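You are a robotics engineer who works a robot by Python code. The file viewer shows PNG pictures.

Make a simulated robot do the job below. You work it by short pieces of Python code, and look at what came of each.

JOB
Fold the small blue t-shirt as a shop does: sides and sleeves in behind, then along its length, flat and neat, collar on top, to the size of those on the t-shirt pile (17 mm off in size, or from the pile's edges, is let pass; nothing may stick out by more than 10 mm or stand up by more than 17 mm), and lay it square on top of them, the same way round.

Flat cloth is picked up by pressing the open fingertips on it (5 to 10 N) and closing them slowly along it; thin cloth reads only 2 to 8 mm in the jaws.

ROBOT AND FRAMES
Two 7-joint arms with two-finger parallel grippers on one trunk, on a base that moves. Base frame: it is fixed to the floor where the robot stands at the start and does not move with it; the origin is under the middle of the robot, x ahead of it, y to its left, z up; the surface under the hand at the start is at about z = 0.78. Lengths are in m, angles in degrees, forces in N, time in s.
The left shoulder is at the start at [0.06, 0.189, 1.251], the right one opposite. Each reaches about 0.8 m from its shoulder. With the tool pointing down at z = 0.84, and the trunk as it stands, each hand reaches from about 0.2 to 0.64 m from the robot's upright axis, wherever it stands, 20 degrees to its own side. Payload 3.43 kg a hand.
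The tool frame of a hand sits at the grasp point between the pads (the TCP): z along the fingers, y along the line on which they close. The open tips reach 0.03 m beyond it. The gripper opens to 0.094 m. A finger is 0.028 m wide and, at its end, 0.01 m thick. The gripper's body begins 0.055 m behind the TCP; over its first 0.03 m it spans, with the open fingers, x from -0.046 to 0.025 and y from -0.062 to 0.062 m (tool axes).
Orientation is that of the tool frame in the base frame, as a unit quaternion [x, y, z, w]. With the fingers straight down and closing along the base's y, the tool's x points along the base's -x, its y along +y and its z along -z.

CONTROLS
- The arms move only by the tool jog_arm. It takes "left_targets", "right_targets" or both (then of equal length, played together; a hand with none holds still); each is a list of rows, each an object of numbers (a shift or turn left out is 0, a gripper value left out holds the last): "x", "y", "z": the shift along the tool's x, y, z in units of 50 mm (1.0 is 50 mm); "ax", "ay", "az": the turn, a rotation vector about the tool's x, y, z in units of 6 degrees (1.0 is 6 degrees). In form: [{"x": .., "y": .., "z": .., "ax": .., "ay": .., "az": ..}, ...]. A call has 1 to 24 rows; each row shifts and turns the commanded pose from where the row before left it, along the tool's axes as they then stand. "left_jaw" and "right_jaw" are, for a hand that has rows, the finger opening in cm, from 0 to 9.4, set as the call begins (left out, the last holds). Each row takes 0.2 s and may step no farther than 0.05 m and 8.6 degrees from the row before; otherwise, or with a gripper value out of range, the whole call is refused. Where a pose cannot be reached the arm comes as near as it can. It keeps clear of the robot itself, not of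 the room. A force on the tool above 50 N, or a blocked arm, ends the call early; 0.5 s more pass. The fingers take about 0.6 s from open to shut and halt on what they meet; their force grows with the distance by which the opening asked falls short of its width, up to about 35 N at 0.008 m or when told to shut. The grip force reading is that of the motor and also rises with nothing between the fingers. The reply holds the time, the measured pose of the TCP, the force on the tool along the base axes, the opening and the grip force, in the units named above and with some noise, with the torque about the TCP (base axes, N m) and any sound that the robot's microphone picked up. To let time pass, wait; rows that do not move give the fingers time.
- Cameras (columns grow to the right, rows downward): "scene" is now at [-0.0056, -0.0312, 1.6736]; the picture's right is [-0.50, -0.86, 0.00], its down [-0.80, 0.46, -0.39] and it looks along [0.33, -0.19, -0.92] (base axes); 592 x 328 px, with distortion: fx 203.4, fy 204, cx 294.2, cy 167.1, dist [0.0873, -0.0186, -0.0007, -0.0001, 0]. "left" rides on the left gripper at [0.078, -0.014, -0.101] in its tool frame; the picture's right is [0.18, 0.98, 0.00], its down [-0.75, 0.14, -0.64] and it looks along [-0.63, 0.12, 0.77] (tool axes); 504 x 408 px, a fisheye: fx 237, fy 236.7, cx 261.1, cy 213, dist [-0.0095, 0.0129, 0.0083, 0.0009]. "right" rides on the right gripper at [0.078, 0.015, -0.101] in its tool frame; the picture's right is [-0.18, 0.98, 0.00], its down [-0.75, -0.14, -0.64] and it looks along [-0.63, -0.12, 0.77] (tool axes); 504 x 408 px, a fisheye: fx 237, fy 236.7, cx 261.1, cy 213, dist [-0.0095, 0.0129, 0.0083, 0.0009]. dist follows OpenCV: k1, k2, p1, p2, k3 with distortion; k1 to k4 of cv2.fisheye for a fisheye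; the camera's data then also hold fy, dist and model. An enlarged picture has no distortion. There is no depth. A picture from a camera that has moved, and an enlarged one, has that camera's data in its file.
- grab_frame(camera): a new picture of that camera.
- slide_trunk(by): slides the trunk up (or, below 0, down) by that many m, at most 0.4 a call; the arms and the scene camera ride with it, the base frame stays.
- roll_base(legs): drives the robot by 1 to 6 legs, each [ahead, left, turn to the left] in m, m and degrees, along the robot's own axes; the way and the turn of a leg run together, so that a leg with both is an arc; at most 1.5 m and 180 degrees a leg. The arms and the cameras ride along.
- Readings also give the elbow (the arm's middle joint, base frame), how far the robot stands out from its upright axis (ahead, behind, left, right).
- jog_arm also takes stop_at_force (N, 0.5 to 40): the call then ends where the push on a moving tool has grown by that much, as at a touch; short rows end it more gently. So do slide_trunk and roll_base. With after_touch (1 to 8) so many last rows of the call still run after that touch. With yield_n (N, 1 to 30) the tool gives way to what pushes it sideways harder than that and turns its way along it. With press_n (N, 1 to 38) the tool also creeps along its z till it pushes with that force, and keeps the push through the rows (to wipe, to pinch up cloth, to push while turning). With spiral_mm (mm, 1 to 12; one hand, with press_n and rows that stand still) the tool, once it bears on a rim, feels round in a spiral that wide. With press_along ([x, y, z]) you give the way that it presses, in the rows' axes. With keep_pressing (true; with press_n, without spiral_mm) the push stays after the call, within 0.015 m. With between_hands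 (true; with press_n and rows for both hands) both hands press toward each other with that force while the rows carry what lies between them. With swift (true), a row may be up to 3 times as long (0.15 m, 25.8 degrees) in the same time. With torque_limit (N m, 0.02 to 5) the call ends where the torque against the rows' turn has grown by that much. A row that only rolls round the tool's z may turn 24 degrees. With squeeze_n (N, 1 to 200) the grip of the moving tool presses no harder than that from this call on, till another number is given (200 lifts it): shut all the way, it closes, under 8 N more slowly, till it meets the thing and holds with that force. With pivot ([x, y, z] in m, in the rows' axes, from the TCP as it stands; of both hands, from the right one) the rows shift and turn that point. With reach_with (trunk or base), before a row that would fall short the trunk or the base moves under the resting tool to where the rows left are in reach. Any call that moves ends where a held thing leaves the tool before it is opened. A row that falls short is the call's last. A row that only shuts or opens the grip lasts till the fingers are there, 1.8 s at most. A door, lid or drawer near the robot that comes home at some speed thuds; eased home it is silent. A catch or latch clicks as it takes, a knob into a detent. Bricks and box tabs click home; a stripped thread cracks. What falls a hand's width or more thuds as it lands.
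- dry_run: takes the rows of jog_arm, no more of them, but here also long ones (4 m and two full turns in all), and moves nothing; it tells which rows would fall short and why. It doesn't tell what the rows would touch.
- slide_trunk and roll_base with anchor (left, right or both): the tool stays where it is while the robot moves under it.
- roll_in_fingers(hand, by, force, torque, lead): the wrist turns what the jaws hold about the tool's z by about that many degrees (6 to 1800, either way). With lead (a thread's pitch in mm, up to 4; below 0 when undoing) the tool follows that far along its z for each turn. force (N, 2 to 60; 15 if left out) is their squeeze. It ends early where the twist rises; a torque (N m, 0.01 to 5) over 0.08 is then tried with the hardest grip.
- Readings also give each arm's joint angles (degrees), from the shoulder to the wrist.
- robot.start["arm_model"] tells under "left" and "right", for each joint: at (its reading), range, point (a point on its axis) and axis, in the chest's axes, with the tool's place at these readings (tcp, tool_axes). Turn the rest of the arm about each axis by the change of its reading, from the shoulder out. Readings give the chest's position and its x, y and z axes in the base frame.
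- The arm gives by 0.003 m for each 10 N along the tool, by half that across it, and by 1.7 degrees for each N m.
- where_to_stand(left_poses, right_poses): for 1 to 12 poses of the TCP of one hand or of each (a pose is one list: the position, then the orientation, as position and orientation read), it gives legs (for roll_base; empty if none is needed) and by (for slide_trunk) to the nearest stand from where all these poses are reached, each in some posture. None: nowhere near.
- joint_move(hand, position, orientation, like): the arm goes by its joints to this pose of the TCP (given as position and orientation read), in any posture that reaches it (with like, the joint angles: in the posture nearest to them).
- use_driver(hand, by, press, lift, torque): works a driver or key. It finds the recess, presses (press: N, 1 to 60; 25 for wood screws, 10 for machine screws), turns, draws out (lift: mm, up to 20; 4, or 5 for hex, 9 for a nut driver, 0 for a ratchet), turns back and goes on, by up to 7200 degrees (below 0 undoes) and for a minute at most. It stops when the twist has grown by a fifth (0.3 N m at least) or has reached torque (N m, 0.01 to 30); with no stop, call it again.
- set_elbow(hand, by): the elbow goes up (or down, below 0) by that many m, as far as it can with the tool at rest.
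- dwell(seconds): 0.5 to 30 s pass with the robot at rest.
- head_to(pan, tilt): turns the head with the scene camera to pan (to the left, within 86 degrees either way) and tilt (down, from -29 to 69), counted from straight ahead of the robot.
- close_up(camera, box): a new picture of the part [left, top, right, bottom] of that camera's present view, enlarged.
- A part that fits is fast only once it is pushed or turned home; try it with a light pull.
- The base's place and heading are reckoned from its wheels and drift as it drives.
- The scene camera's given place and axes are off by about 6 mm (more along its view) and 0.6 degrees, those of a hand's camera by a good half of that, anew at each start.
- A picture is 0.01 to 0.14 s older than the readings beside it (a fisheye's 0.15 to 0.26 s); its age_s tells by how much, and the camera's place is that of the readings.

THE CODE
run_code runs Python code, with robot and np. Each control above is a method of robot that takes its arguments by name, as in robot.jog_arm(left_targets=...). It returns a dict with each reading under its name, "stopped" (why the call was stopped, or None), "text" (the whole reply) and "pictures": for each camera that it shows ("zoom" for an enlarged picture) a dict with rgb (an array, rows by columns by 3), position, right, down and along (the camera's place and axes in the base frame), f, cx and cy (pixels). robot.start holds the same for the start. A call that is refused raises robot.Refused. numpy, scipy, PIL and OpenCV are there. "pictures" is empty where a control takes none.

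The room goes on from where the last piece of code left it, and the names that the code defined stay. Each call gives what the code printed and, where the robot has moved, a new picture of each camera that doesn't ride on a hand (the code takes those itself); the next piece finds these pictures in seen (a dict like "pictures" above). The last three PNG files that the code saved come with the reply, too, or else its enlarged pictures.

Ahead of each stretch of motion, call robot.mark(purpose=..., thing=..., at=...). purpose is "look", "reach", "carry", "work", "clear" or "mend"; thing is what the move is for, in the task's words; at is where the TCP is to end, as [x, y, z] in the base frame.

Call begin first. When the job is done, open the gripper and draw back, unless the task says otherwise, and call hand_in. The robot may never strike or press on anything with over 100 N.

Request:
begin()

```text
The code runs in /workdir/runs/start0.
clock: 0.0
left_position: [0.4495, 0.075, 1.012]
left_orientation: [-0.002, 1.0, -0.001, 0.001]
left_ft_force: [0.0, 0.0, 0.0]
left_ft_torque: [0.0, 0.0, 0.0]
left_gripper_width: 0.094
left_gripper_force: 0.1
left_joint angles: [-16.3, 34.6, 22.6, 93.9, 0.0, 28.6, 16.4]
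left_elbow: [0.293, 0.1211, 1.438]
right_position: [0.3189, -0.2675, 1.0476]
right_orientation: [-0.003, 1.0, -0.001, 0.002]
right_ft_force: [0.0, 0.0, 0.0]
right_ft_torque: [0.0, 0.0, 0.0]
right_gripper_width: 0.094
right_gripper_force: 0.0
right_joint angles: [16.9, 1.6, 43.9, 114.3, -0.1, 19.7, -17.0]
right_elbow: [0.196, -0.23, 1.496]
trunk travel left (down, up): [-0.823, 0.167]
robot x, y, heading: [0.003, 0.0014, -0.3]
stands out: [0.5, 0.23, 0.27, 0.33]
chest position: [0.0021, -0.0006, 1.2504]
chest axes: [[1.0, 0.0, -0.0015], [0.0, 1.0, 0.0006], [0.0015, -0.0006, 1.0]]
head pan, tilt: [-30.2, 67.2]
at 0 s; pictures: scene
```

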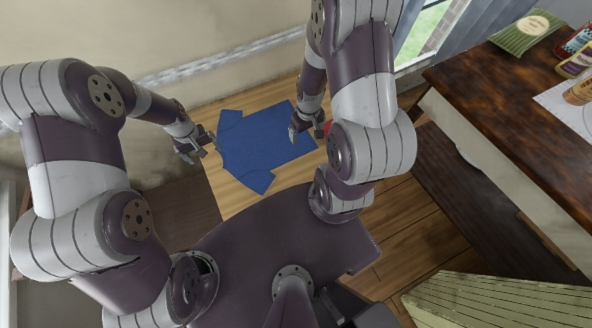

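```python
from PIL import Image
import cv2, json
print(robot.start.keys())
for k,v in robot.start.items():
    if k not in ('pictures','text'): print(k, v)
def save(p,name,scale=1):
    im=Image.fromarray(np.asarray(p['rgb']).astype(np.uint8))
    if scale!=1: im=im.resize((int(im.width*scale),int(im.height*scale)),Image.LANCZOS)
    im.save(name)
def info(p):
    print({k:v for k,v in p.items() if k!='rgb'}, p['rgb'].shape)
r=robot.close_up(camera='scene',box=[170,60,370,240]); z0=r['pictures']['zoom']; info(z0); save(z0,'z0.png')
r=robot.grab_frame(camera='left'); l0=r['pictures']['left']; info(l0); save(l0,'l0.png',2)
r=robot.grab_frame(camera='right'); r0=r['pictures']['right']; info(r0); save(r0,'r0.png',2)
info(robot.start['pictures']['scene'])
```

```text
dict_keys(['stopped', 'text', 'clock', 'left_position', 'left_orientation', 'left_ft_force', 'left_ft_torque', 'left_gripper_width', 'left_gripper_force', 'left_joint angles', 'left_elbow', 'right_position', 'right_orientation', 'right_ft_force', 'right_ft_torque', 'right_gripper_width', 'right_gripper_force', 'right_joint angles', 'right_elbow', 'trunk travel left (down, up)', 'robot x, y, heading', 'stands out', 'chest position', 'chest axes', 'head pan, tilt', 'pictures', 'arm_model'])
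stopped None
clock 0.0
left_position [0.4495, 0.075, 1.012]
left_orientation [-0.002, 1.0, -0.001, 0.001]
left_ft_force [0.0, 0.0, 0.0]
left_ft_torque [0.0, 0.0, 0.0]
left_gripper_width 0.094
left_gripper_force 0.1
left_joint angles [-16.3, 34.6, 22.6, 93.9, 0.0, 28.6, 16.4]
left_elbow [0.293, 0.1211, 1.438]
right_position [0.3189, -0.2675, 1.0476]
right_orientation [-0.003, 1.0, -0.001, 0.002]
right_ft_force [0.0, 0.0, 0.0]
right_ft_torque [0.0, 0.0, 0.0]
right_gripper_width 0.094
right_gripper_force 0.0
right_joint angles [16.9, 1.6, 43.9, 114.3, -0.1, 19.7, -17.0]
right_elbow [0.196, -0.23, 1.496]
trunk travel left (down, up) [-0.823, 0.167]
robot x, y, heading [0.003, 0.0014, -0.3]
stands out [0.5, 0.23, 0.27, 0.33]
chest position [0.0021, -0.0006, 1.2504]
chest axes [[1.0, 0.0, -0.0015], [0.0, 1.0, 0.0006], [0.0015, -0.0006, 1.0]]
head pan, tilt [-30.2, 67.2]
arm_model {'left': {'at': [-16.28, 34.63, 22.63, 93.89, 0.05, 28.61, 16.42], 'range': [[-129.0, 129.0], [-18.0, 155.0], [-26.0, 95.0], [2.0, 147.0], [-164.0, 164.0], [-115.0, 55.0], [-172.0, 172.0]], 'point': [[0.0583, 0.1895, -0.0996], [0.0582, 0.1895, 0.0004], [0.1446, 0.1643, 0.1312], [0.2907, 0.1217, 0.1881], [0.36, 0.1014, 0.1291], [0.4454, 0.0765, -0.0319], [0.4458, 0.0763, -0.1019]], 'axis': [[-0.0015, 0.0006, 1.0], [0.2803, 0.9599, -0.0001], [0.2803, 0.9599, -0.0001], [0.2803, 0.9599, -0.0001], [-0.4644, 0.1357, 0.8752], [0.2796, 0.9601, -0.0005], [-0.0053, 0.0021, 1.0]], 'slides': [False, False, False, False, False, False, False], 'tcp': [0.4465, 0.0761, -0.2368], 'tool_axes': [[-1.0, -0.0033, -0.0053], [-0.0033, 1.0, -0.0021], [0.0053, -0.0021, -1.0]]}, 'right': {'at': [16.85, 1.65, 43.92, 114.33, -0.1, 19.75, -17.03], 'range': [[-129.0, 129.0], [-18.0, 155.0], [-26.0, 95.0], [2.0, 147.0], [-164.0, 164.0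], [-115.0, 55.0], [-172.0, 172.0]], 'point': [[0.0583, -0.1882, -0.0994], [0.0582, -0.1881, 0.0006], [0.0623, -0.1893, 0.1593], [0.1939, -0.2292, 0.2459], [0.2537, -0.2473, 0.1766], [0.3144, -0.2657, 0.004], [0.3149, -0.2659, -0.066]], 'axis': [[0.0015, -0.0006, -1.0], [0.2899, 0.9571, -0.0001], [0.2899, 0.9571, -0.0001], [0.2899, 0.9571, -0.0001], [0.3302, -0.1001, -0.9386], [0.2883, 0.9575, -0.0007], [0.0071, -0.0029, -1.0]], 'slides': [False, False, False, False, False, False, False], 'tcp': [0.3158, -0.2663, -0.201], 'tool_axes': [[-1.0, -0.0047, -0.0071], [-0.0047, 1.0, -0.0029], [0.0071, -0.0029, -1.0]]}}
{'position': array([-0.0056, -0.0312,  1.6736]), 'right': array([-5.025e-01, -8.646e-01,  2.000e-04]), 'down': array([-0.7979,  0.4636, -0.3853]), 'along': array([ 0.333 , -0.1938, -0.9228]), 'f': 378.8, 'cx': 338.5, 'cy': 194.2, 'age_s': 0.113} (328, 592, 3)
{'position': array([0.3721, 0.0597, 1.1123]), 'right': array([-0.1872,  0.9823, -0.0022]), 'down': array([0.752 , 0.1447, 0.643 ]), 'along': array([ 0.632 ,  0.1188, -0.7658]), 'f': 237.0, 'cx': 261.1, 'cy': 213.0, 'fy': 236.7, 'dist': array([-0.0095,  0.0129,  0.0083,  0.0009]), 'model': 'fisheye', 'age_s': 0.203} (408, 504, 3)
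{'position': array([ 0.2402, -0.253 ,  1.1477]), 'right': array([ 0.1794,  0.9838, -0.0018]), 'down': array([ 0.7519, -0.136 ,  0.6451]), 'along': array([ 0.6344, -0.1171, -0.7641]), 'f': 237.0, 'cx': 261.1, 'cy': 213.0, 'fy': 236.7, 'dist': array([-0.0095,  0.0129,  0.0083,  0.0009]), 'model': 'fisheye', 'age_s': 0.211} (408, 504, 3)
{'position': array([-0.0056, -0.0312,  1.6736]), 'right': array([-5.025e-01, -8.646e-01,  2.000e-04]), 'down': array([-0.7979,  0.4636, -0.3853]), 'along': array([ 0.333 , -0.1938, -0.9228]), 'f': 203.4, 'cx': 294.2, 'cy': 167.1, 'fy': 204.0, 'dist': array([ 0.0873, -0.0186, -0.0007, -0.0001,  0.    ]), 'model': 'radial', 'age_s': 0.113} (328, 592, 3)
at 0 s; pictures: z0.png, l0.png, r0.png
```

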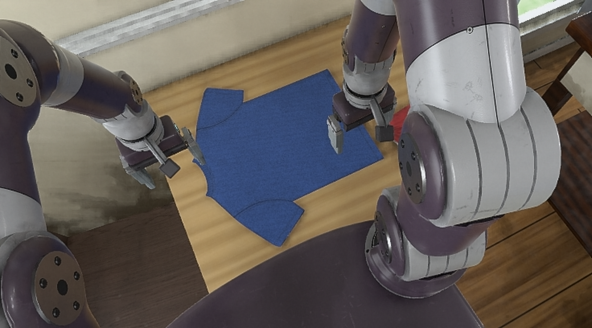

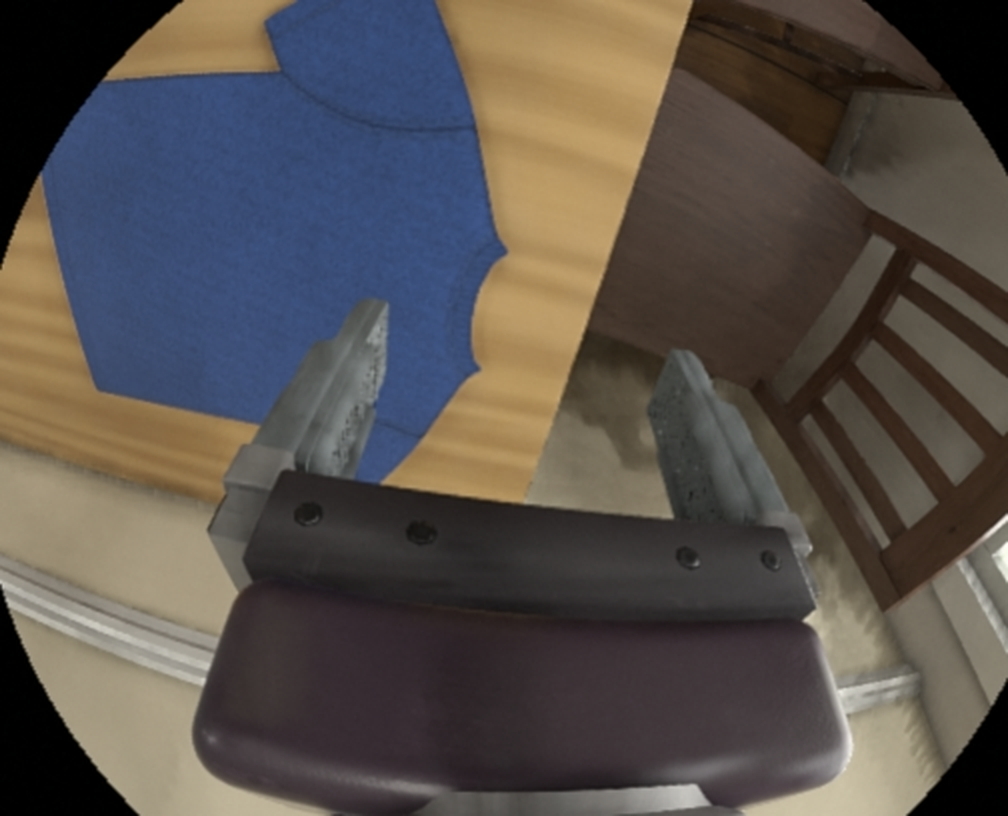

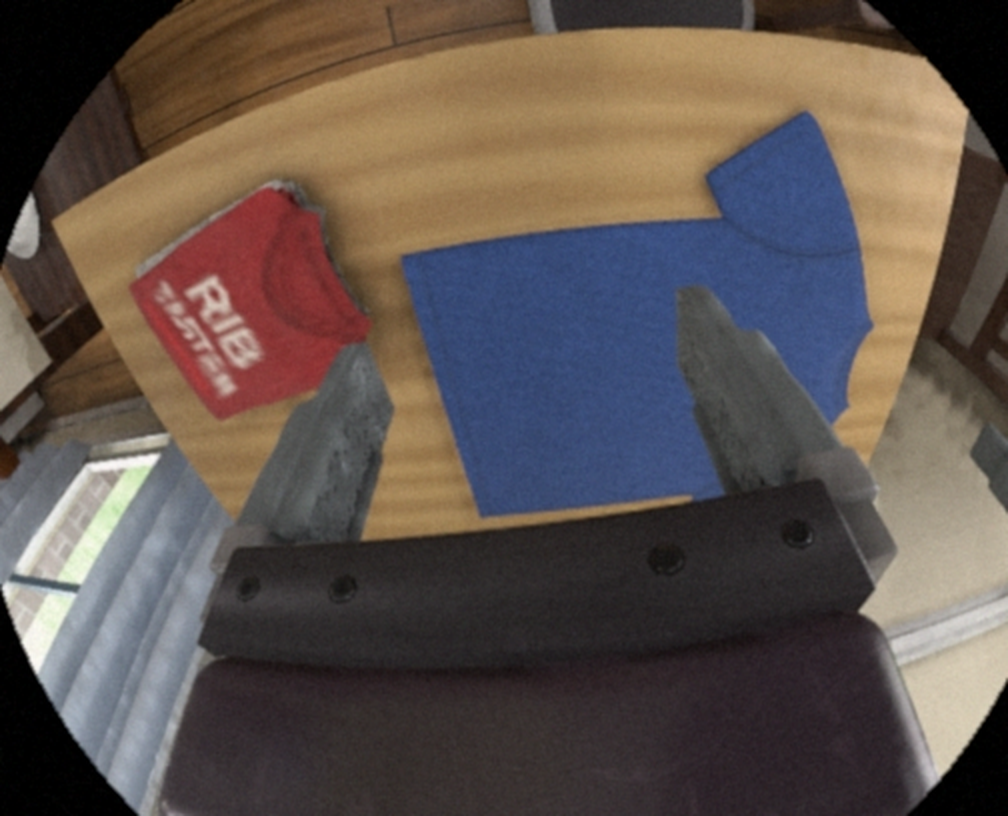

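```python
def project(p,P):
    P=np.asarray(P,float); d=P-p['position']
    x=d@p['right']; y=d@p['down']; z=d@p['along']
    fx=p['f']; fy=p.get('fy',fx); m=p.get('model')
    if m=='fisheye':
        r=np.hypot(x,y); th=np.arctan2(r,z); k=p['dist']
        td=th*(1+k[0]*th**2+k[1]*th**4+k[2]*th**6+k[3]*th**8)
        s=td/np.maximum(r,1e-9); u=x*s; v=y*s
    else:
        z=np.maximum(z,1e-6); u=x/z; v=y/z
        if m=='radial':
            k1,k2,p1,p2,k3=p['dist']; r2=u*u+v*v; ra=1+k1*r2+k2*r2**2+k3*r2**3
            u,v=u*ra+2*p1*u*v+p2*(r2+2*u*u), v*ra+p1*(r2+2*v*v)+2*p2*u*v
    return np.stack([u*fx+p['cx'],v*fy+p['cy']],-1)
def ray(p,uv):
    fx=p['f']; fy=p.get('fy',fx); m=p.get('model')
    K=np.array([[fx,0,p['cx']],[0,fy,p['cy']],[0,0,1.]]); pt=np.array(uv,float).reshape(1,1,2)
    if m=='fisheye': n=cv2.fisheye.undistortPoints(pt,K,np.array(p['dist'],float))[0,0]
    elif m=='radial': n=cv2.undistortPoints(pt,K,np.array(p['dist'],float))[0,0]
    else: n=np.array([(uv[0]-p['cx'])/fx,(uv[1]-p['cy'])/fy])
    d=n[0]*p['right']+n[1]*p['down']+p['along']; return d/np.linalg.norm(d)
def hit(p,uv,z=0.78):
    d=ray(p,uv); return p['position']+d*(z-p['position'][2])/d[2]
from PIL import ImageDraw
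def ortho(p,name=None,z=0.78,xr=(0.15,0.75),yr=(-0.65,0.2),res=0.001,grid=0.05,marks=()):
    # picture up = +x, picture left = +y
    xs=np.arange(xr[1],xr[0],-res); ys=np.arange(yr[1],yr[0],-res)
    X,Y=np.meshgrid(xs,ys,indexing='ij'); P=np.stack([X,Y,np.full_like(X,z)],-1)
    uv=project(p,P).astype(np.float32)
    im=cv2.remap(np.asarray(p['rgb']).astype(np.uint8),uv[...,0],uv[...,1],cv2.INTER_CUBIC)
    if name:
        I=Image.fromarray(im); D=ImageDraw.Draw(I,'RGBA')
        if grid:
            for x in np.arange(np.ceil(xr[0]/grid)*grid,xr[1],grid):
                v=(xr[1]-x)/res; D.line([(0,v),(I.width,v)],fill=(255,255,255,60)); D.text((2,v),f'{x:.2f}',fill=(255,255,0))
            for y in np.arange(np.ceil(yr[0]/grid)*grid,yr[1],grid):
                u=(yr[1]-y)/res; D.line([(u,0),(u,I.height)],fill=(255,255,255,60)); D.text((u+2,2),f'{y:.2f}',fill=(255,255,0))
        for m in marks:
            u=(yr[1]-m[1])/res; v=(xr[1]-m[0])/res; D.ellipse([u-3,v-3,u+3,v+3],outline=(0,255,0))
        I.save(name)
    return im
ortho(z0,'o1.png',res=0.0008);ortho(l0,'o2.png',res=0.0008);ortho(r0,'o3.png',res=0.0008);
```

```text
at 0 s; pictures: o1.png, o2.png, o3.png
```

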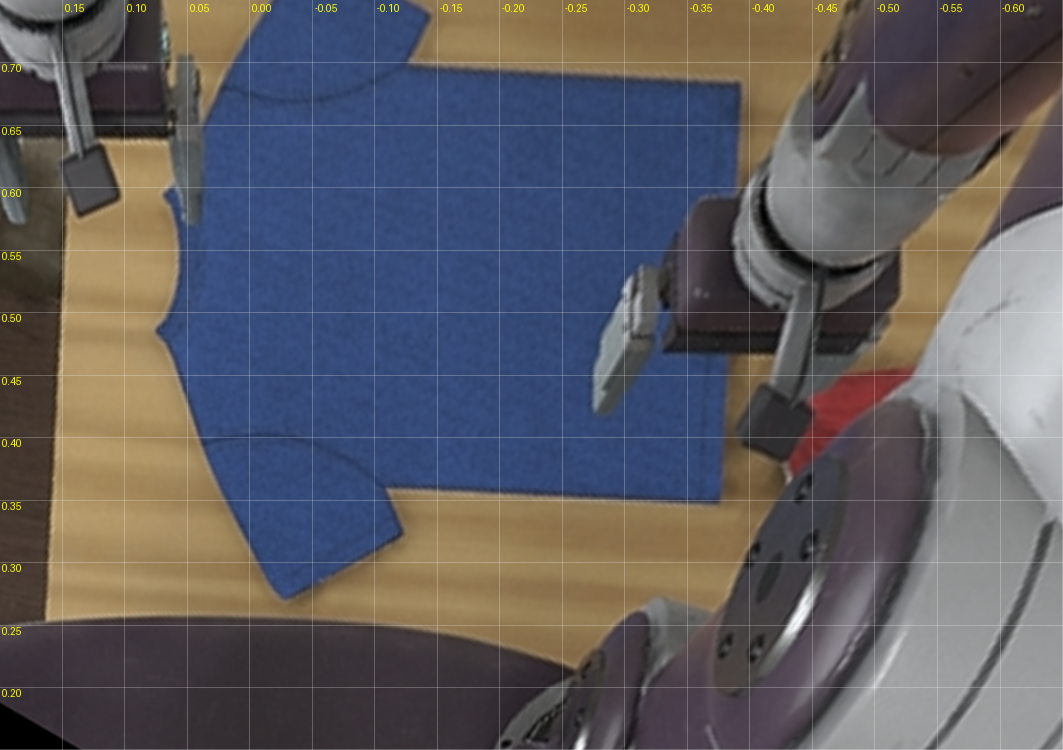

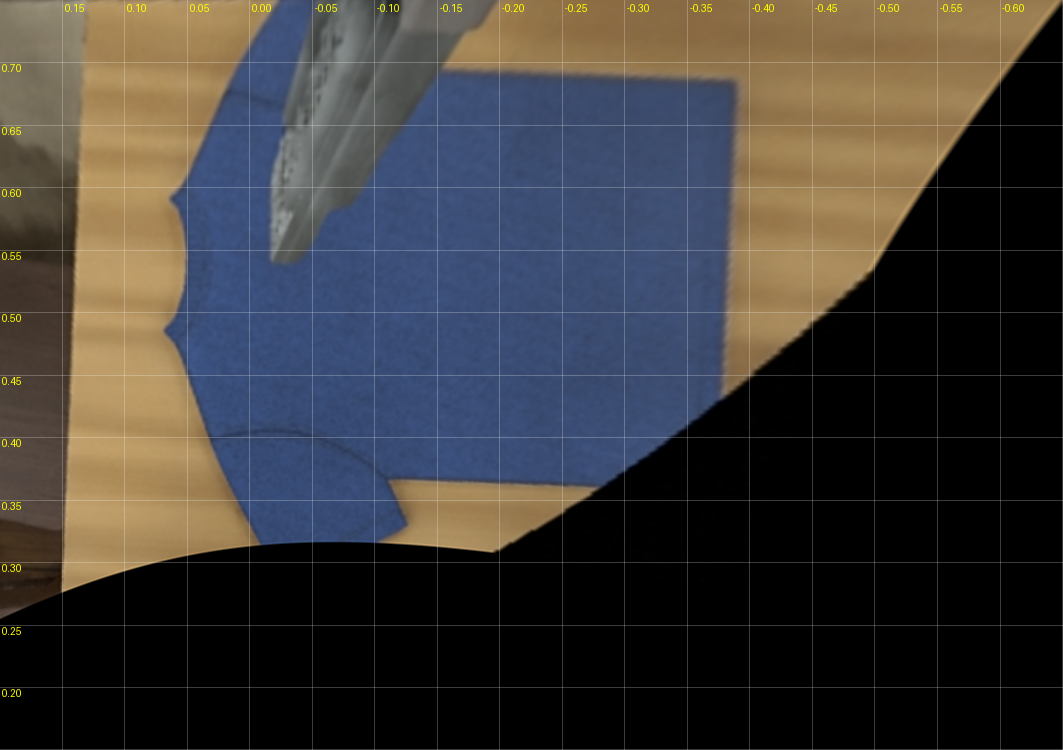

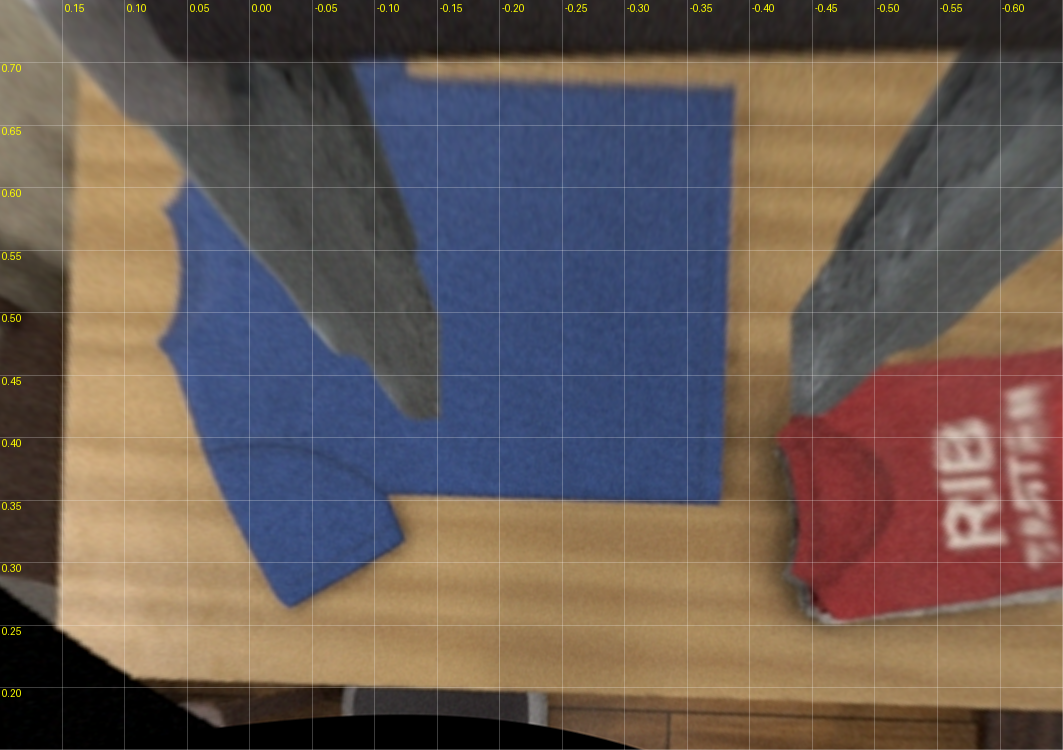

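```python
r=robot.close_up(camera='right',box=[50,70,210,220]); zp=r['pictures']['zoom']; info(zp); save(zp,'zp.png',2)
ortho(zp,'o3.png',z=0.805,xr=(0.18,0.55),yr=(-0.75,-0.33),res=0.0005)
ortho(z0,'o1.png',xr=(0.15,0.95),yr=(-0.8,0.2),res=0.001);
```

```text
{'position': array([ 0.2402, -0.253 ,  1.1477]), 'right': array([ 0.1794,  0.9838, -0.0018]), 'down': array([ 0.7519, -0.136 ,  0.6451]), 'along': array([ 0.6344, -0.1171, -0.7641]), 'f': 404.3, 'cx': 592.5, 'cy': 444.6, 'age_s': 0.211} (504, 504, 3)
at 0 s; pictures: zp.png, o3.png, o1.png
```

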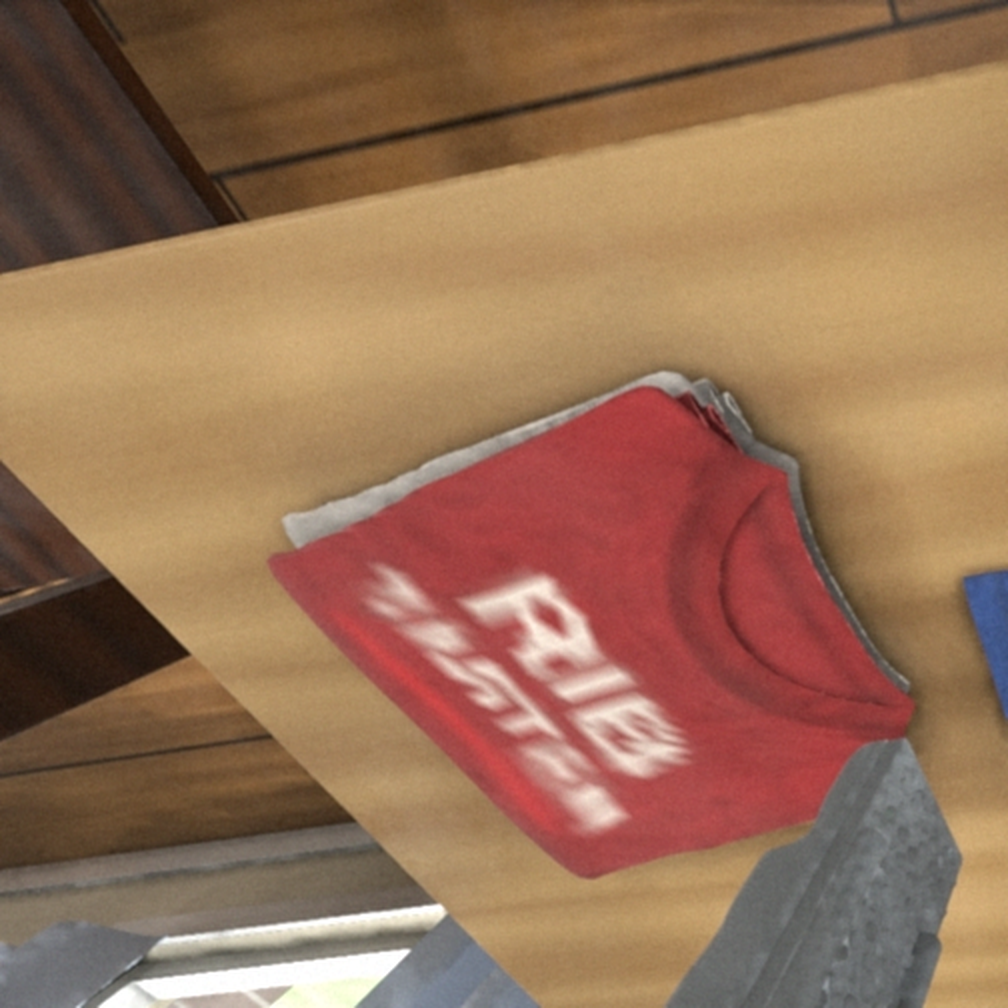

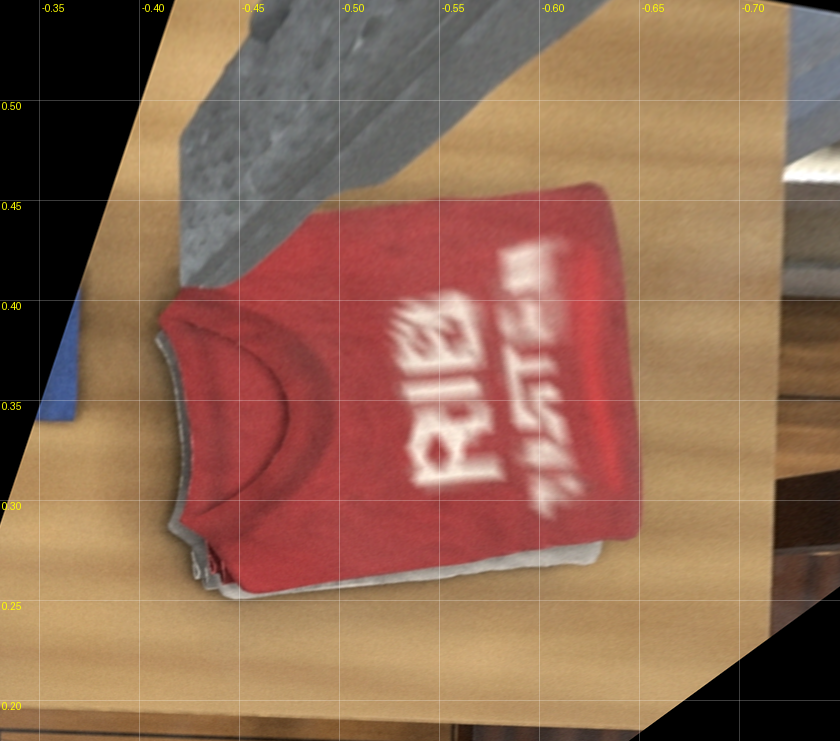

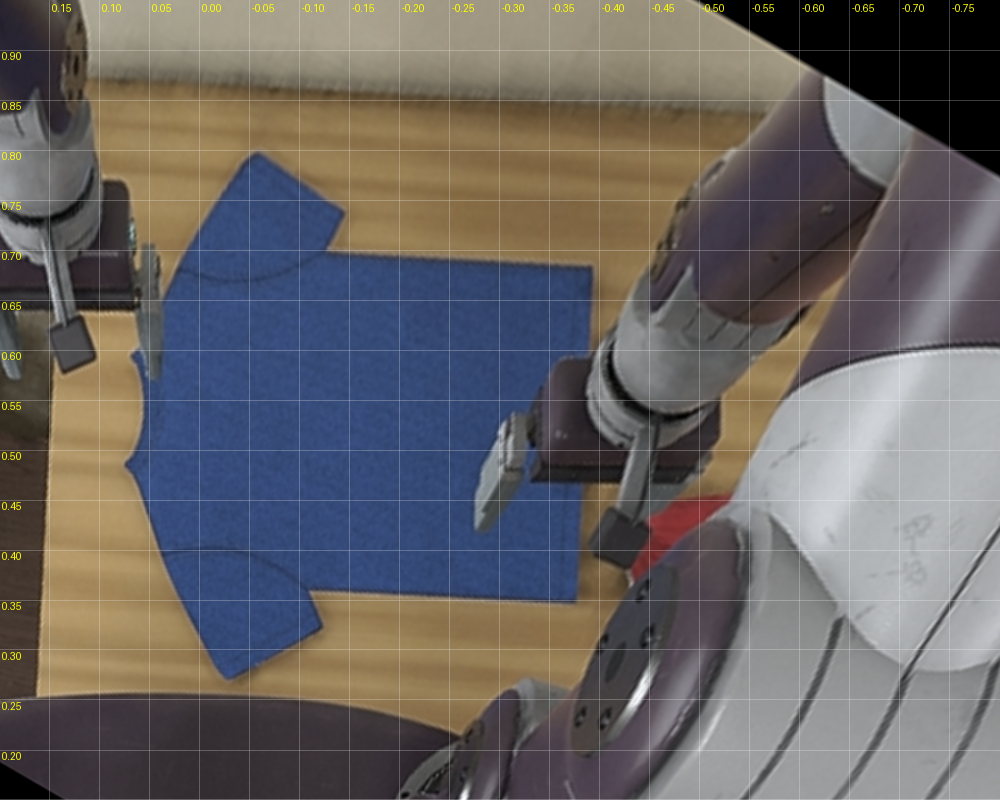

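```python
s0=robot.start['pictures']['scene']
r=robot.close_up(camera='scene',box=[330,30,592,328]); zr=r['pictures']['zoom']; save(zr,'zr.png',2.5)
ortho(s0,'o1.png',z=0.0,xr=(-0.9,1.0),yr=(-1.6,0.6),res=0.0025,grid=0.2)
for z in (0.75,0.8,0.85,0.9,0.95):
    print(z,'scene corner',hit(s0,(423,74),z).round(3),'edge',hit(s0,(592,255),z).round(3),'right cam',hit(zp,(107,112),z).round(3),hit(zp,(30,0),z).round(3), 'green',hit(s0,(440,271),z).round(3),hit(s0,(402,295),z).round(3))
ortho(r0,'o2.png',z=0.0,xr=(-0.4,1.0),yr=(-1.8,0.6),res=0.0025,grid=0.2);
```

```text
0.75 scene corner [ 0.456 -1.159  0.75 ] edge [-0.565 -1.032  0.75 ] right cam [ 0.179 -0.618  0.75 ] [ 0.121 -0.614  0.75 ] green [-0.336 -0.496  0.75 ] [-0.326 -0.314  0.75 ]
0.8 scene corner [ 0.431 -1.098  0.8  ] edge [-0.535 -0.978  0.8  ] right cam [ 0.187 -0.572  0.8  ] [ 0.136 -0.569  0.8  ] green [-0.318 -0.471  0.8  ] [-0.309 -0.299  0.8  ]
0.85 scene corner [ 0.406 -1.037  0.85 ] edge [-0.505 -0.924  0.85 ] right cam [ 0.194 -0.526  0.85 ] [ 0.151 -0.523  0.85 ] green [-0.3   -0.446  0.85 ] [-0.291 -0.284  0.85 ]
0.9 scene corner [ 0.381 -0.976  0.9  ] edge [-0.474 -0.869  0.9  ] right cam [ 0.202 -0.48   0.9  ] [ 0.166 -0.478  0.9  ] green [-0.282 -0.421  0.9  ] [-0.274 -0.268  0.9  ]
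0.95 scene corner [ 0.356 -0.915  0.95 ] edge [-0.444 -0.815  0.95 ] right cam [ 0.21  -0.434  0.95 ] [ 0.181 -0.433  0.95 ] green [-0.264 -0.396  0.95 ] [-0.257 -0.253  0.95 ]
at 0 s; pictures: zr.png, o1.png, o2.png
```

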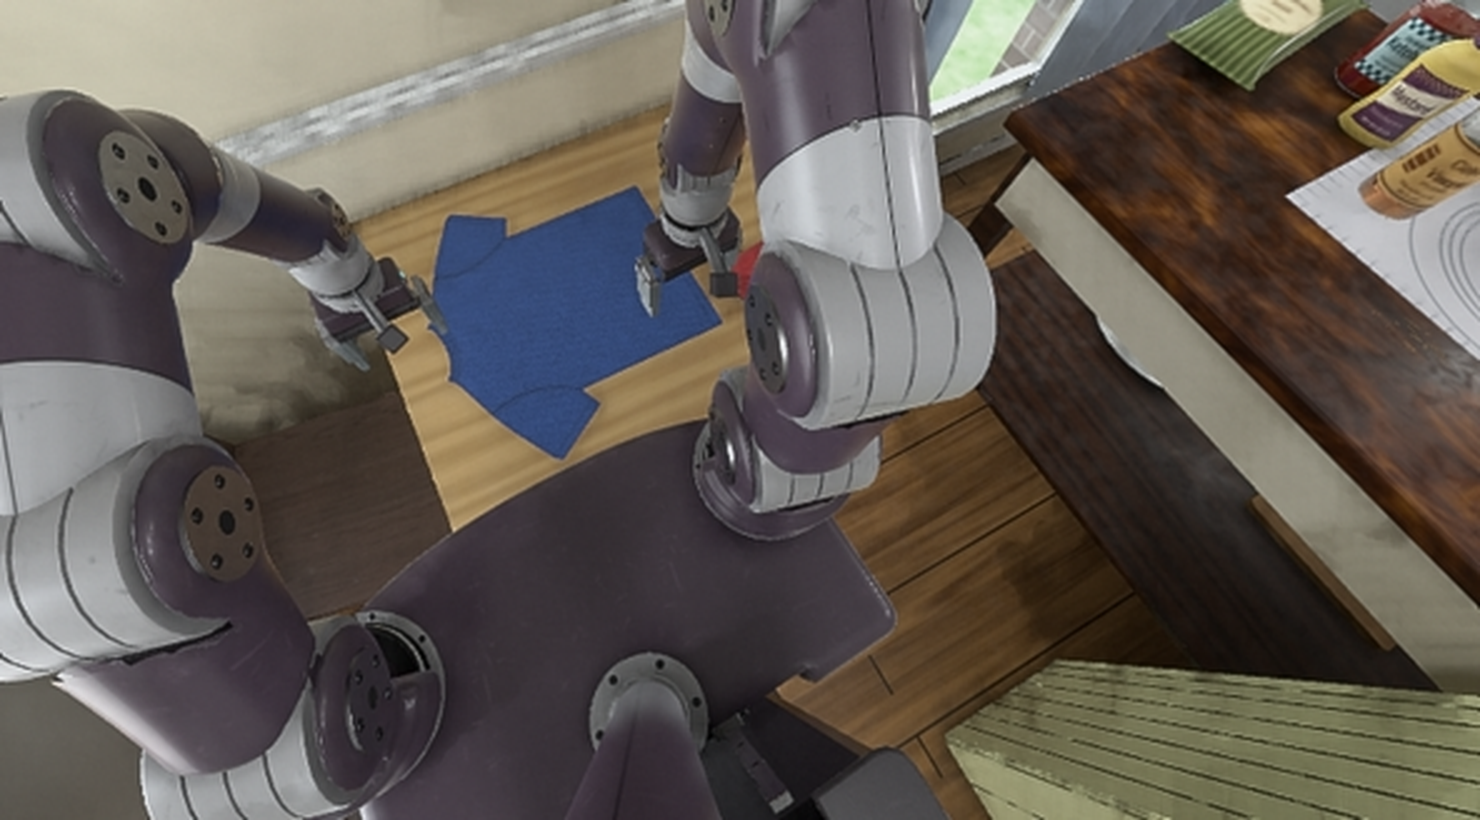

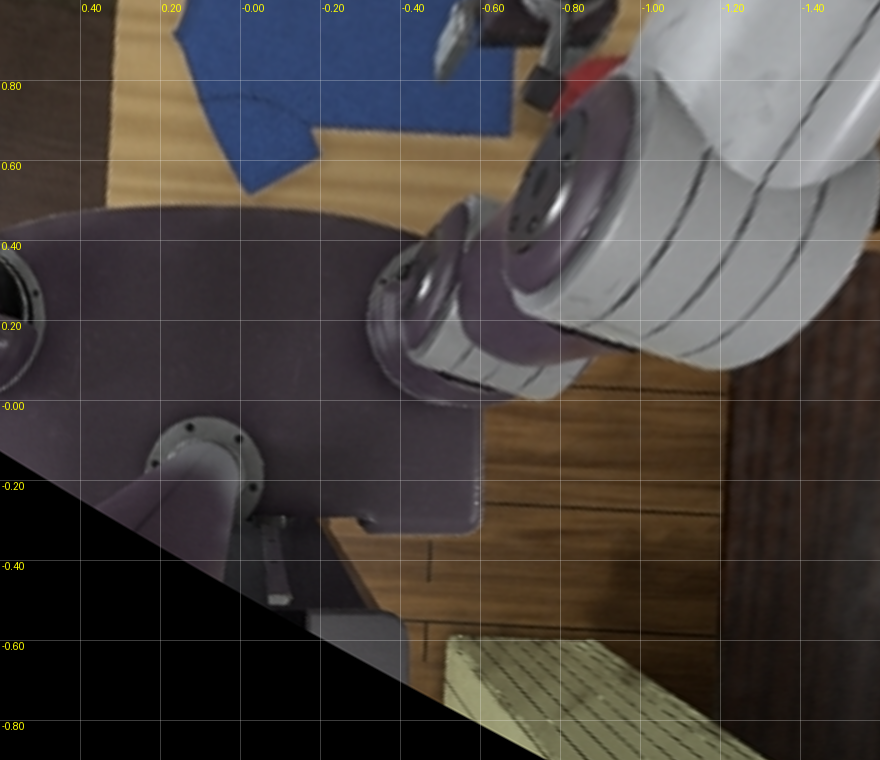

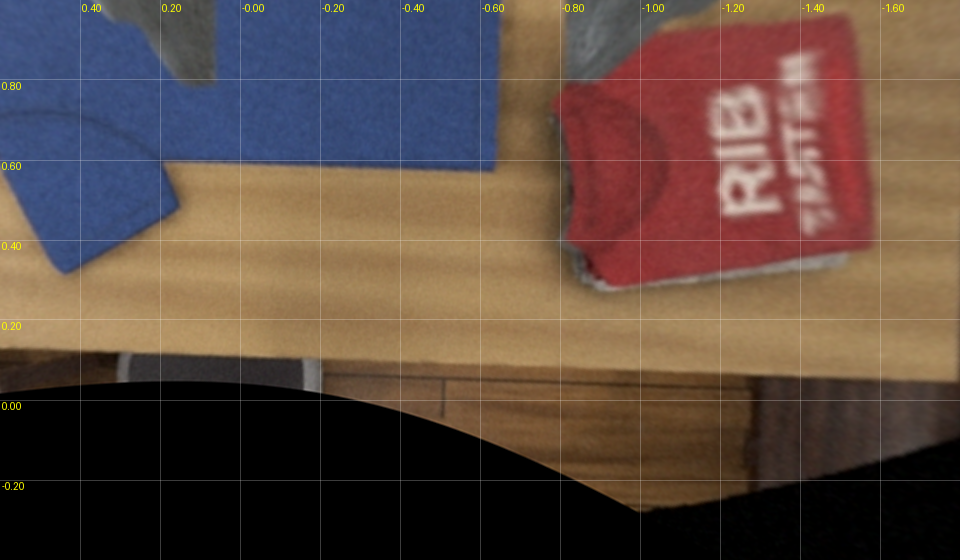

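```python
from scipy.spatial.transform import Rotation as Rot, Slerp
last=robot.start
def show(r,keys=('position','orientation','ft_force','gripper_width','gripper_force','joint angles')):
    print('stopped:',r.get('stopped'),'clock',r.get('clock'),'base',r.get('robot x, y, heading'),'chest',r.get('chest position'))
    for h in ('left','right'):
        print(h,*[f"{k}={r.get(h+'_'+k)}" for k in keys])
robot.mark(purpose='reach',thing='near side of the blue t-shirt',at=[0.45,-0.145,1.012])
last=robot.roll_base(legs=[[0,-0.22,0]])
print(last['text'])
s1=robot.grab_frame(camera='scene')['pictures']['scene']
l1=robot.grab_frame(camera='left')['pictures']['left']
r1=robot.grab_frame(camera='right')['pictures']['right']
def zoom(cam,pts,pad=8):
    p=robot.grab_frame(camera=cam)['pictures'][cam]
    uv=project(p,np.array(pts,float)); H,W=p['rgb'].shape[:2]
    b=[int(max(0,uv[:,0].min()-pad)),int(max(0,uv[:,1].min()-pad)),int(min(W,uv[:,0].max()+pad)),int(min(H,uv[:,1].max()+pad))]
    return robot.close_up(camera=cam,box=b)['pictures']['zoom']
def rect(xr,yr,z=0.78): return [[x,y,z] for x in xr for y in yr]
z1=zoom('scene',rect((0.24,0.82),(-0.68,0.1)))
ortho(z1,'o1.png',xr=(0.15,0.9),yr=(-0.8,0.2));ortho(l1,'o2.png',xr=(0.15,0.9),yr=(-0.8,0.2));ortho(r1,'o3.png',xr=(0.15,0.9),yr=(-0.8,0.2));
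```

```text
clock: 2.1
left_position: [0.45, -0.1433, 1.012]
left_orientation: [-0.002, 1.0, 0.001, 0.001]
left_ft_force: [0.1, -0.3, -0.1]
left_ft_torque: [0.02, 0.02, 0.0]
left_gripper_width: 0.094
left_gripper_force: 0.0
left_joint angles: [-16.3, 34.7, 22.6, 93.8, 0.0, 28.7, 16.5]
left_elbow: [0.293, -0.096, 1.4378]
right_position: [0.3195, -0.4859, 1.0474]
right_orientation: [-0.003, 1.0, 0.0, 0.002]
right_ft_force: [-0.1, 0.0, -0.1]
right_ft_torque: [-0.02, -0.02, 0.0]
right_gripper_width: 0.094
right_gripper_force: 0.0
right_joint angles: [16.9, 1.7, 43.9, 114.2, 0.0, 19.9, -17.2]
right_elbow: [0.1969, -0.447, 1.4959]
trunk travel left (down, up): [-0.823, 0.167]
robot x, y, heading: [-0.0, -0.2139, 0.1]
stands out: [0.5, 0.23, 0.27, 0.33]
chest position: [0.0023, -0.219, 1.2506]
chest axes: [[1.0, -0.0002, -0.0015], [0.0002, 1.0, 0.0018], [0.0015, -0.0018, 1.0]]
head pan, tilt: [-30.2, 67.2]
at 2 s; pictures: scene, o1.png, o2.png, o3.png
```

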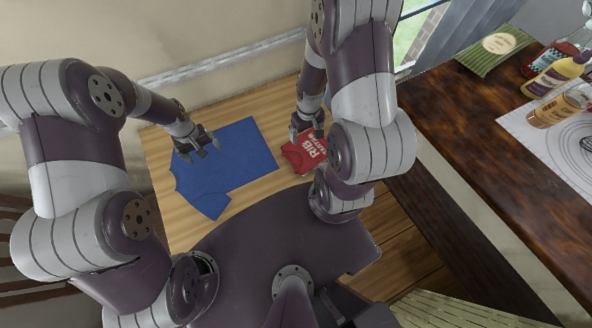

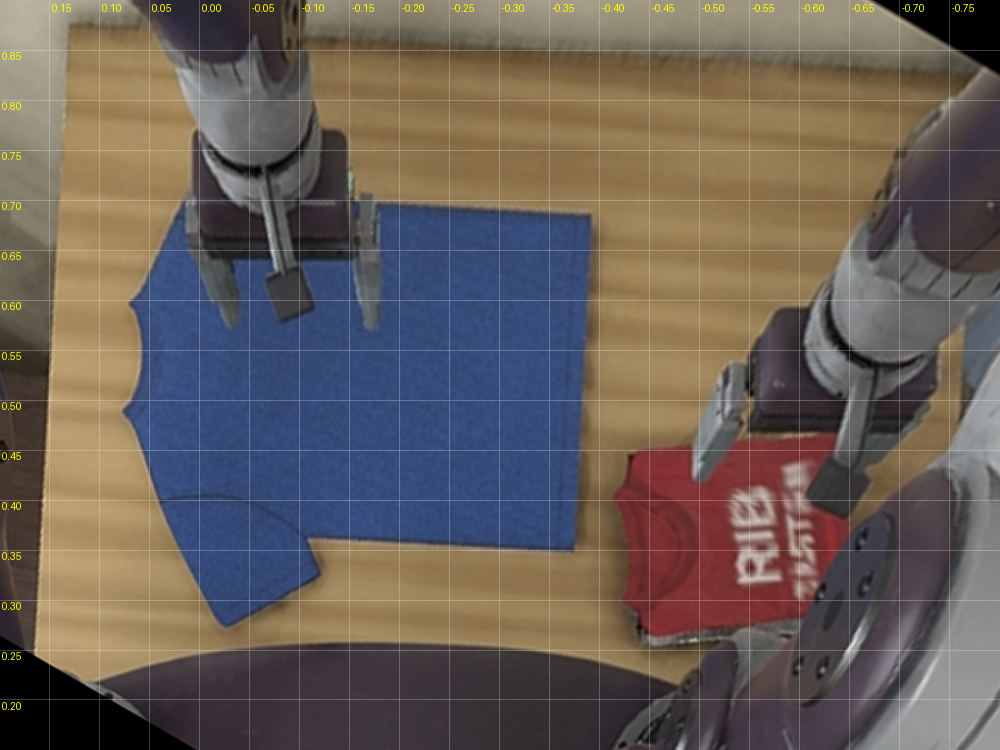

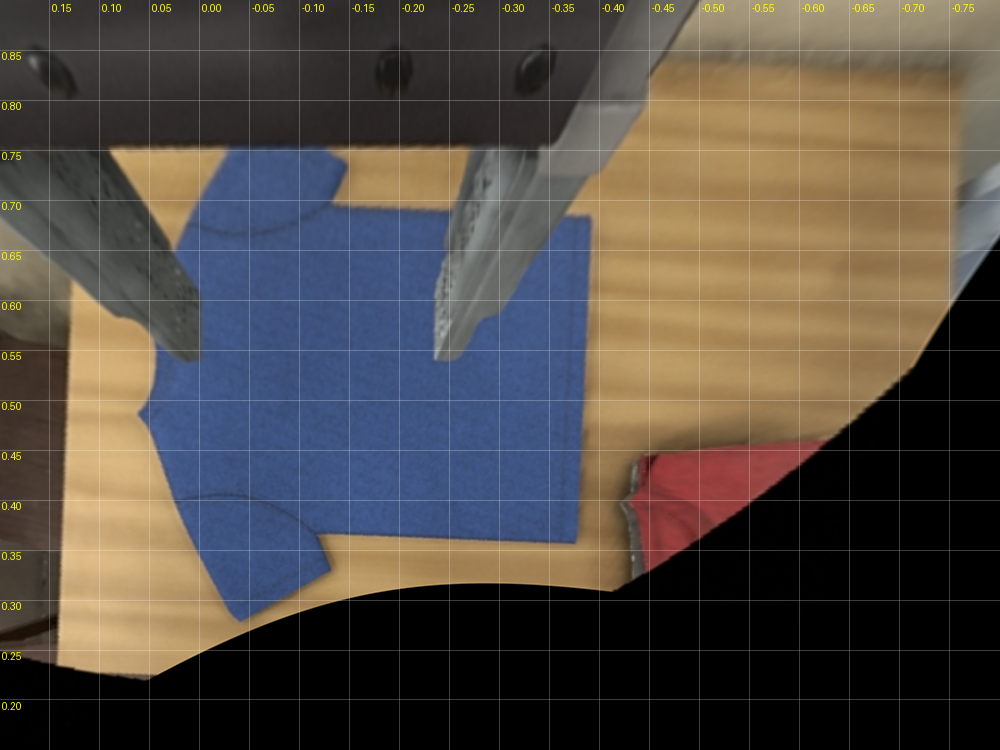

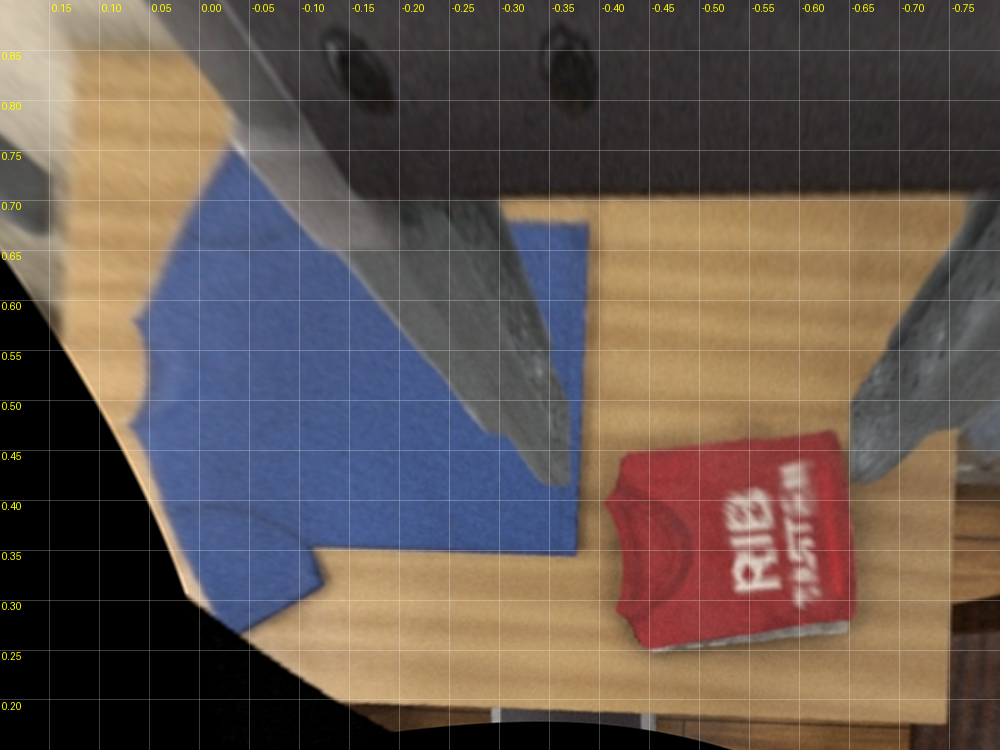

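```python
zp2=zoom('right',rect((0.23,0.48),(-0.67,-0.39),0.79)); save(zp2,'zp2.png',2)
def ncc(a,b):
    a=a.astype(float).ravel(); b=b.astype(float).ravel(); a-=a.mean(); b-=b.mean(); return a@b/np.sqrt((a@a)*(b@b))
for name,xr,yr,zs in [('print',(0.30,0.42),(-0.60,-0.52),np.arange(0.78,0.84,0.002)),('collar',(0.30,0.39),(-0.50,-0.44),np.arange(0.78,0.84,0.002))]:
    sc=[ncc(ortho(zp,z=z,xr=xr,yr=yr)[...,1],ortho(zp2,z=z,xr=xr,yr=yr)[...,1]) for z in zs]
    print(name,zs[np.argmax(sc)],max(sc))
zs=np.arange(0.76,0.80,0.001)
for a,b,xr,yr in [(r0,r1,(0.32,0.39),(-0.40,-0.34)),(l0,l1,(0.46,0.52),(0.03,0.09))]:
    sc=[ncc(ortho(a,z=z,xr=xr,yr=yr)[...,0],ortho(b,z=z,xr=xr,yr=yr)[...,0]) for z in zs]; print('table',zs[np.argmax(sc)],max(sc))
ortho(zp2,'o3.png',z=0.805,xr=(0.22,0.50),yr=(-0.68,-0.36),res=0.0004,grid=0.02);
```

```text
print 0.8160000000000001 0.8267341694450497
collar 0.81 0.6502953588694416
table 0.777 0.9743228252375348
table 0.769 0.997385852746121
at 2 s; pictures: zp2.png, o3.png
```

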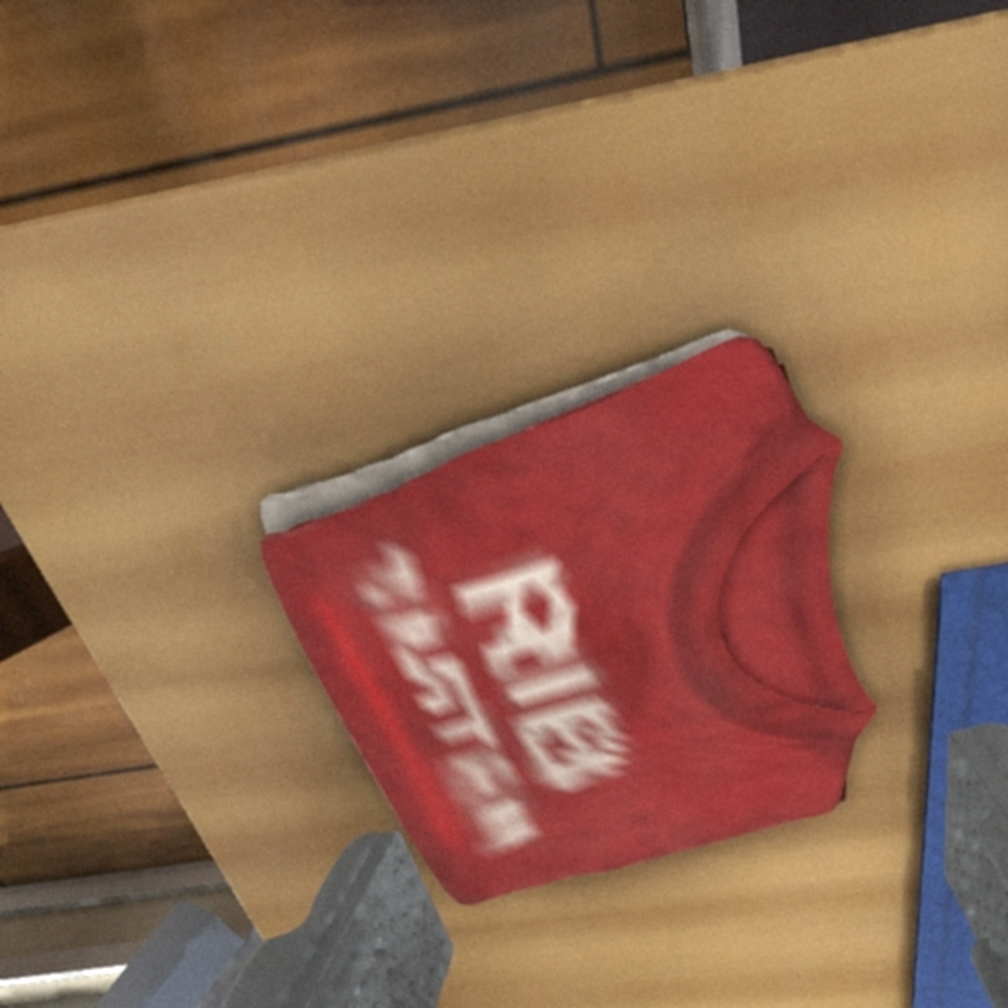

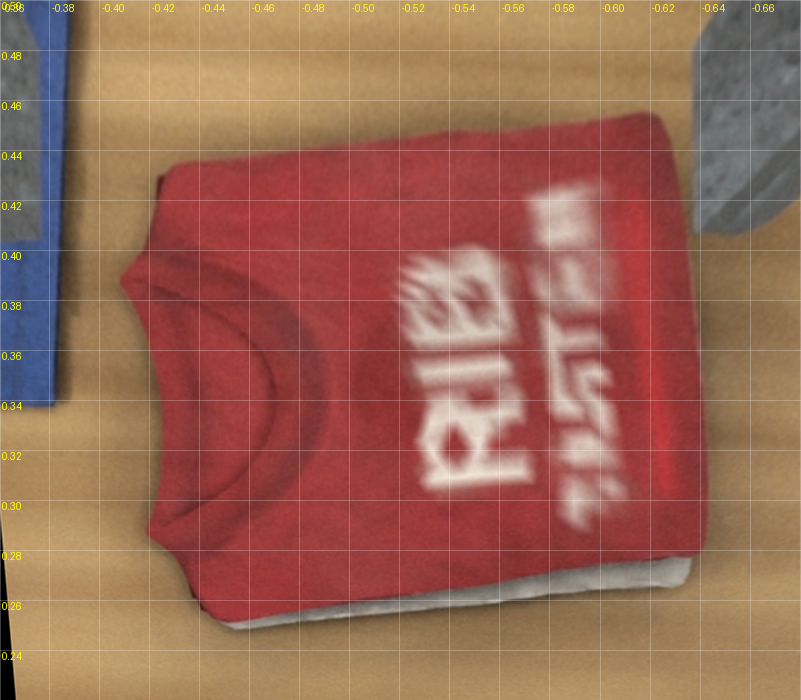

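```python
R0=Rot.from_quat([0,1,0,0])
def ori(yaw,lean=(0,0,0)):
    return Rot.from_rotvec(np.radians(lean))*Rot.from_euler('z',yaw,degrees=True)*R0
def meas(h,r=None):
    r=r or last
    return np.array(r[h+'_position'],float),Rot.from_quat(r[h+'_orientation'])
cmd={h:meas(h) for h in ('left','right')}
def rows_from(start,poses):
    p,R=start; out=[]
    for q,Q in poses:
        d=R.inv().apply(np.asarray(q)-p)/0.05; w=np.degrees((R.inv()*Q).as_rotvec())/6
        out.append(dict(zip(('x','y','z','ax','ay','az'),[float(v) for v in (*d,*w)])))
        p,R=np.asarray(q,float),Q
    return out
def ease(n,k=0.5):
    t=np.arange(1,n+1)/n
    return (1-k)*t+k*(0.5-0.5*np.cos(np.pi*t))
def line(a,b,n,k=0.5):
    S=Slerp([0,1],Rot.concatenate([a[1],b[1]]))
    return [(np.asarray(a[0])+(np.asarray(b[0])-np.asarray(a[0]))*t,S(min(t,1.0))) for t in ease(n,k)]
def mk(L,R):
    kw={}
    if L: kw['left_targets']=rows_from(cmd['left'],L)
    if R: kw['right_targets']=rows_from(cmd['right'],R)
    return kw
def dry(L=None,R=None):
    t=robot.dry_run(**mk(L,R))['text']; print(t); return t
def go(L=None,R=None,**kw):
    global last
    last=robot.jog_arm(**mk(L,R),**kw)
    for h,P in (('left',L),('right',R)):
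        if P: cmd[h]=(np.asarray(P[-1][0],float),P[-1][1]) if not last['stopped'] and 'press_n' not in kw else meas(h)
    print(last['text'].split('\n')[0]); show(last); return last
def pic(cam): return robot.grab_frame(camera=cam)['pictures'][cam]
aL=(np.array([0.323,-0.075,0.865]),ori(-60.5)); aR=(np.array([0.366,-0.356,0.865]),ori(87.7))
L=line(cmd['left'],aL,14); R=line(cmd['right'],aR,14)
dry(L,R)
# later poses of the fold
dry([aL,(np.array([0.323,-0.075,0.807]),ori(-60.5)),(np.array([0.44,-0.08,0.91]),ori(-92)),(np.array([0.58,-0.085,0.82]),ori(-124))],[aR,(np.array([0.366,-0.356,0.807]),ori(87.7)),(np.array([0.43,-0.358,0.85]),ori(87.7)),(np.array([0.51,-0.36,0.82]),ori(87.7))])
```

```text
every row is in reach
every row is in reach
at 2 s; pictures: scene
```

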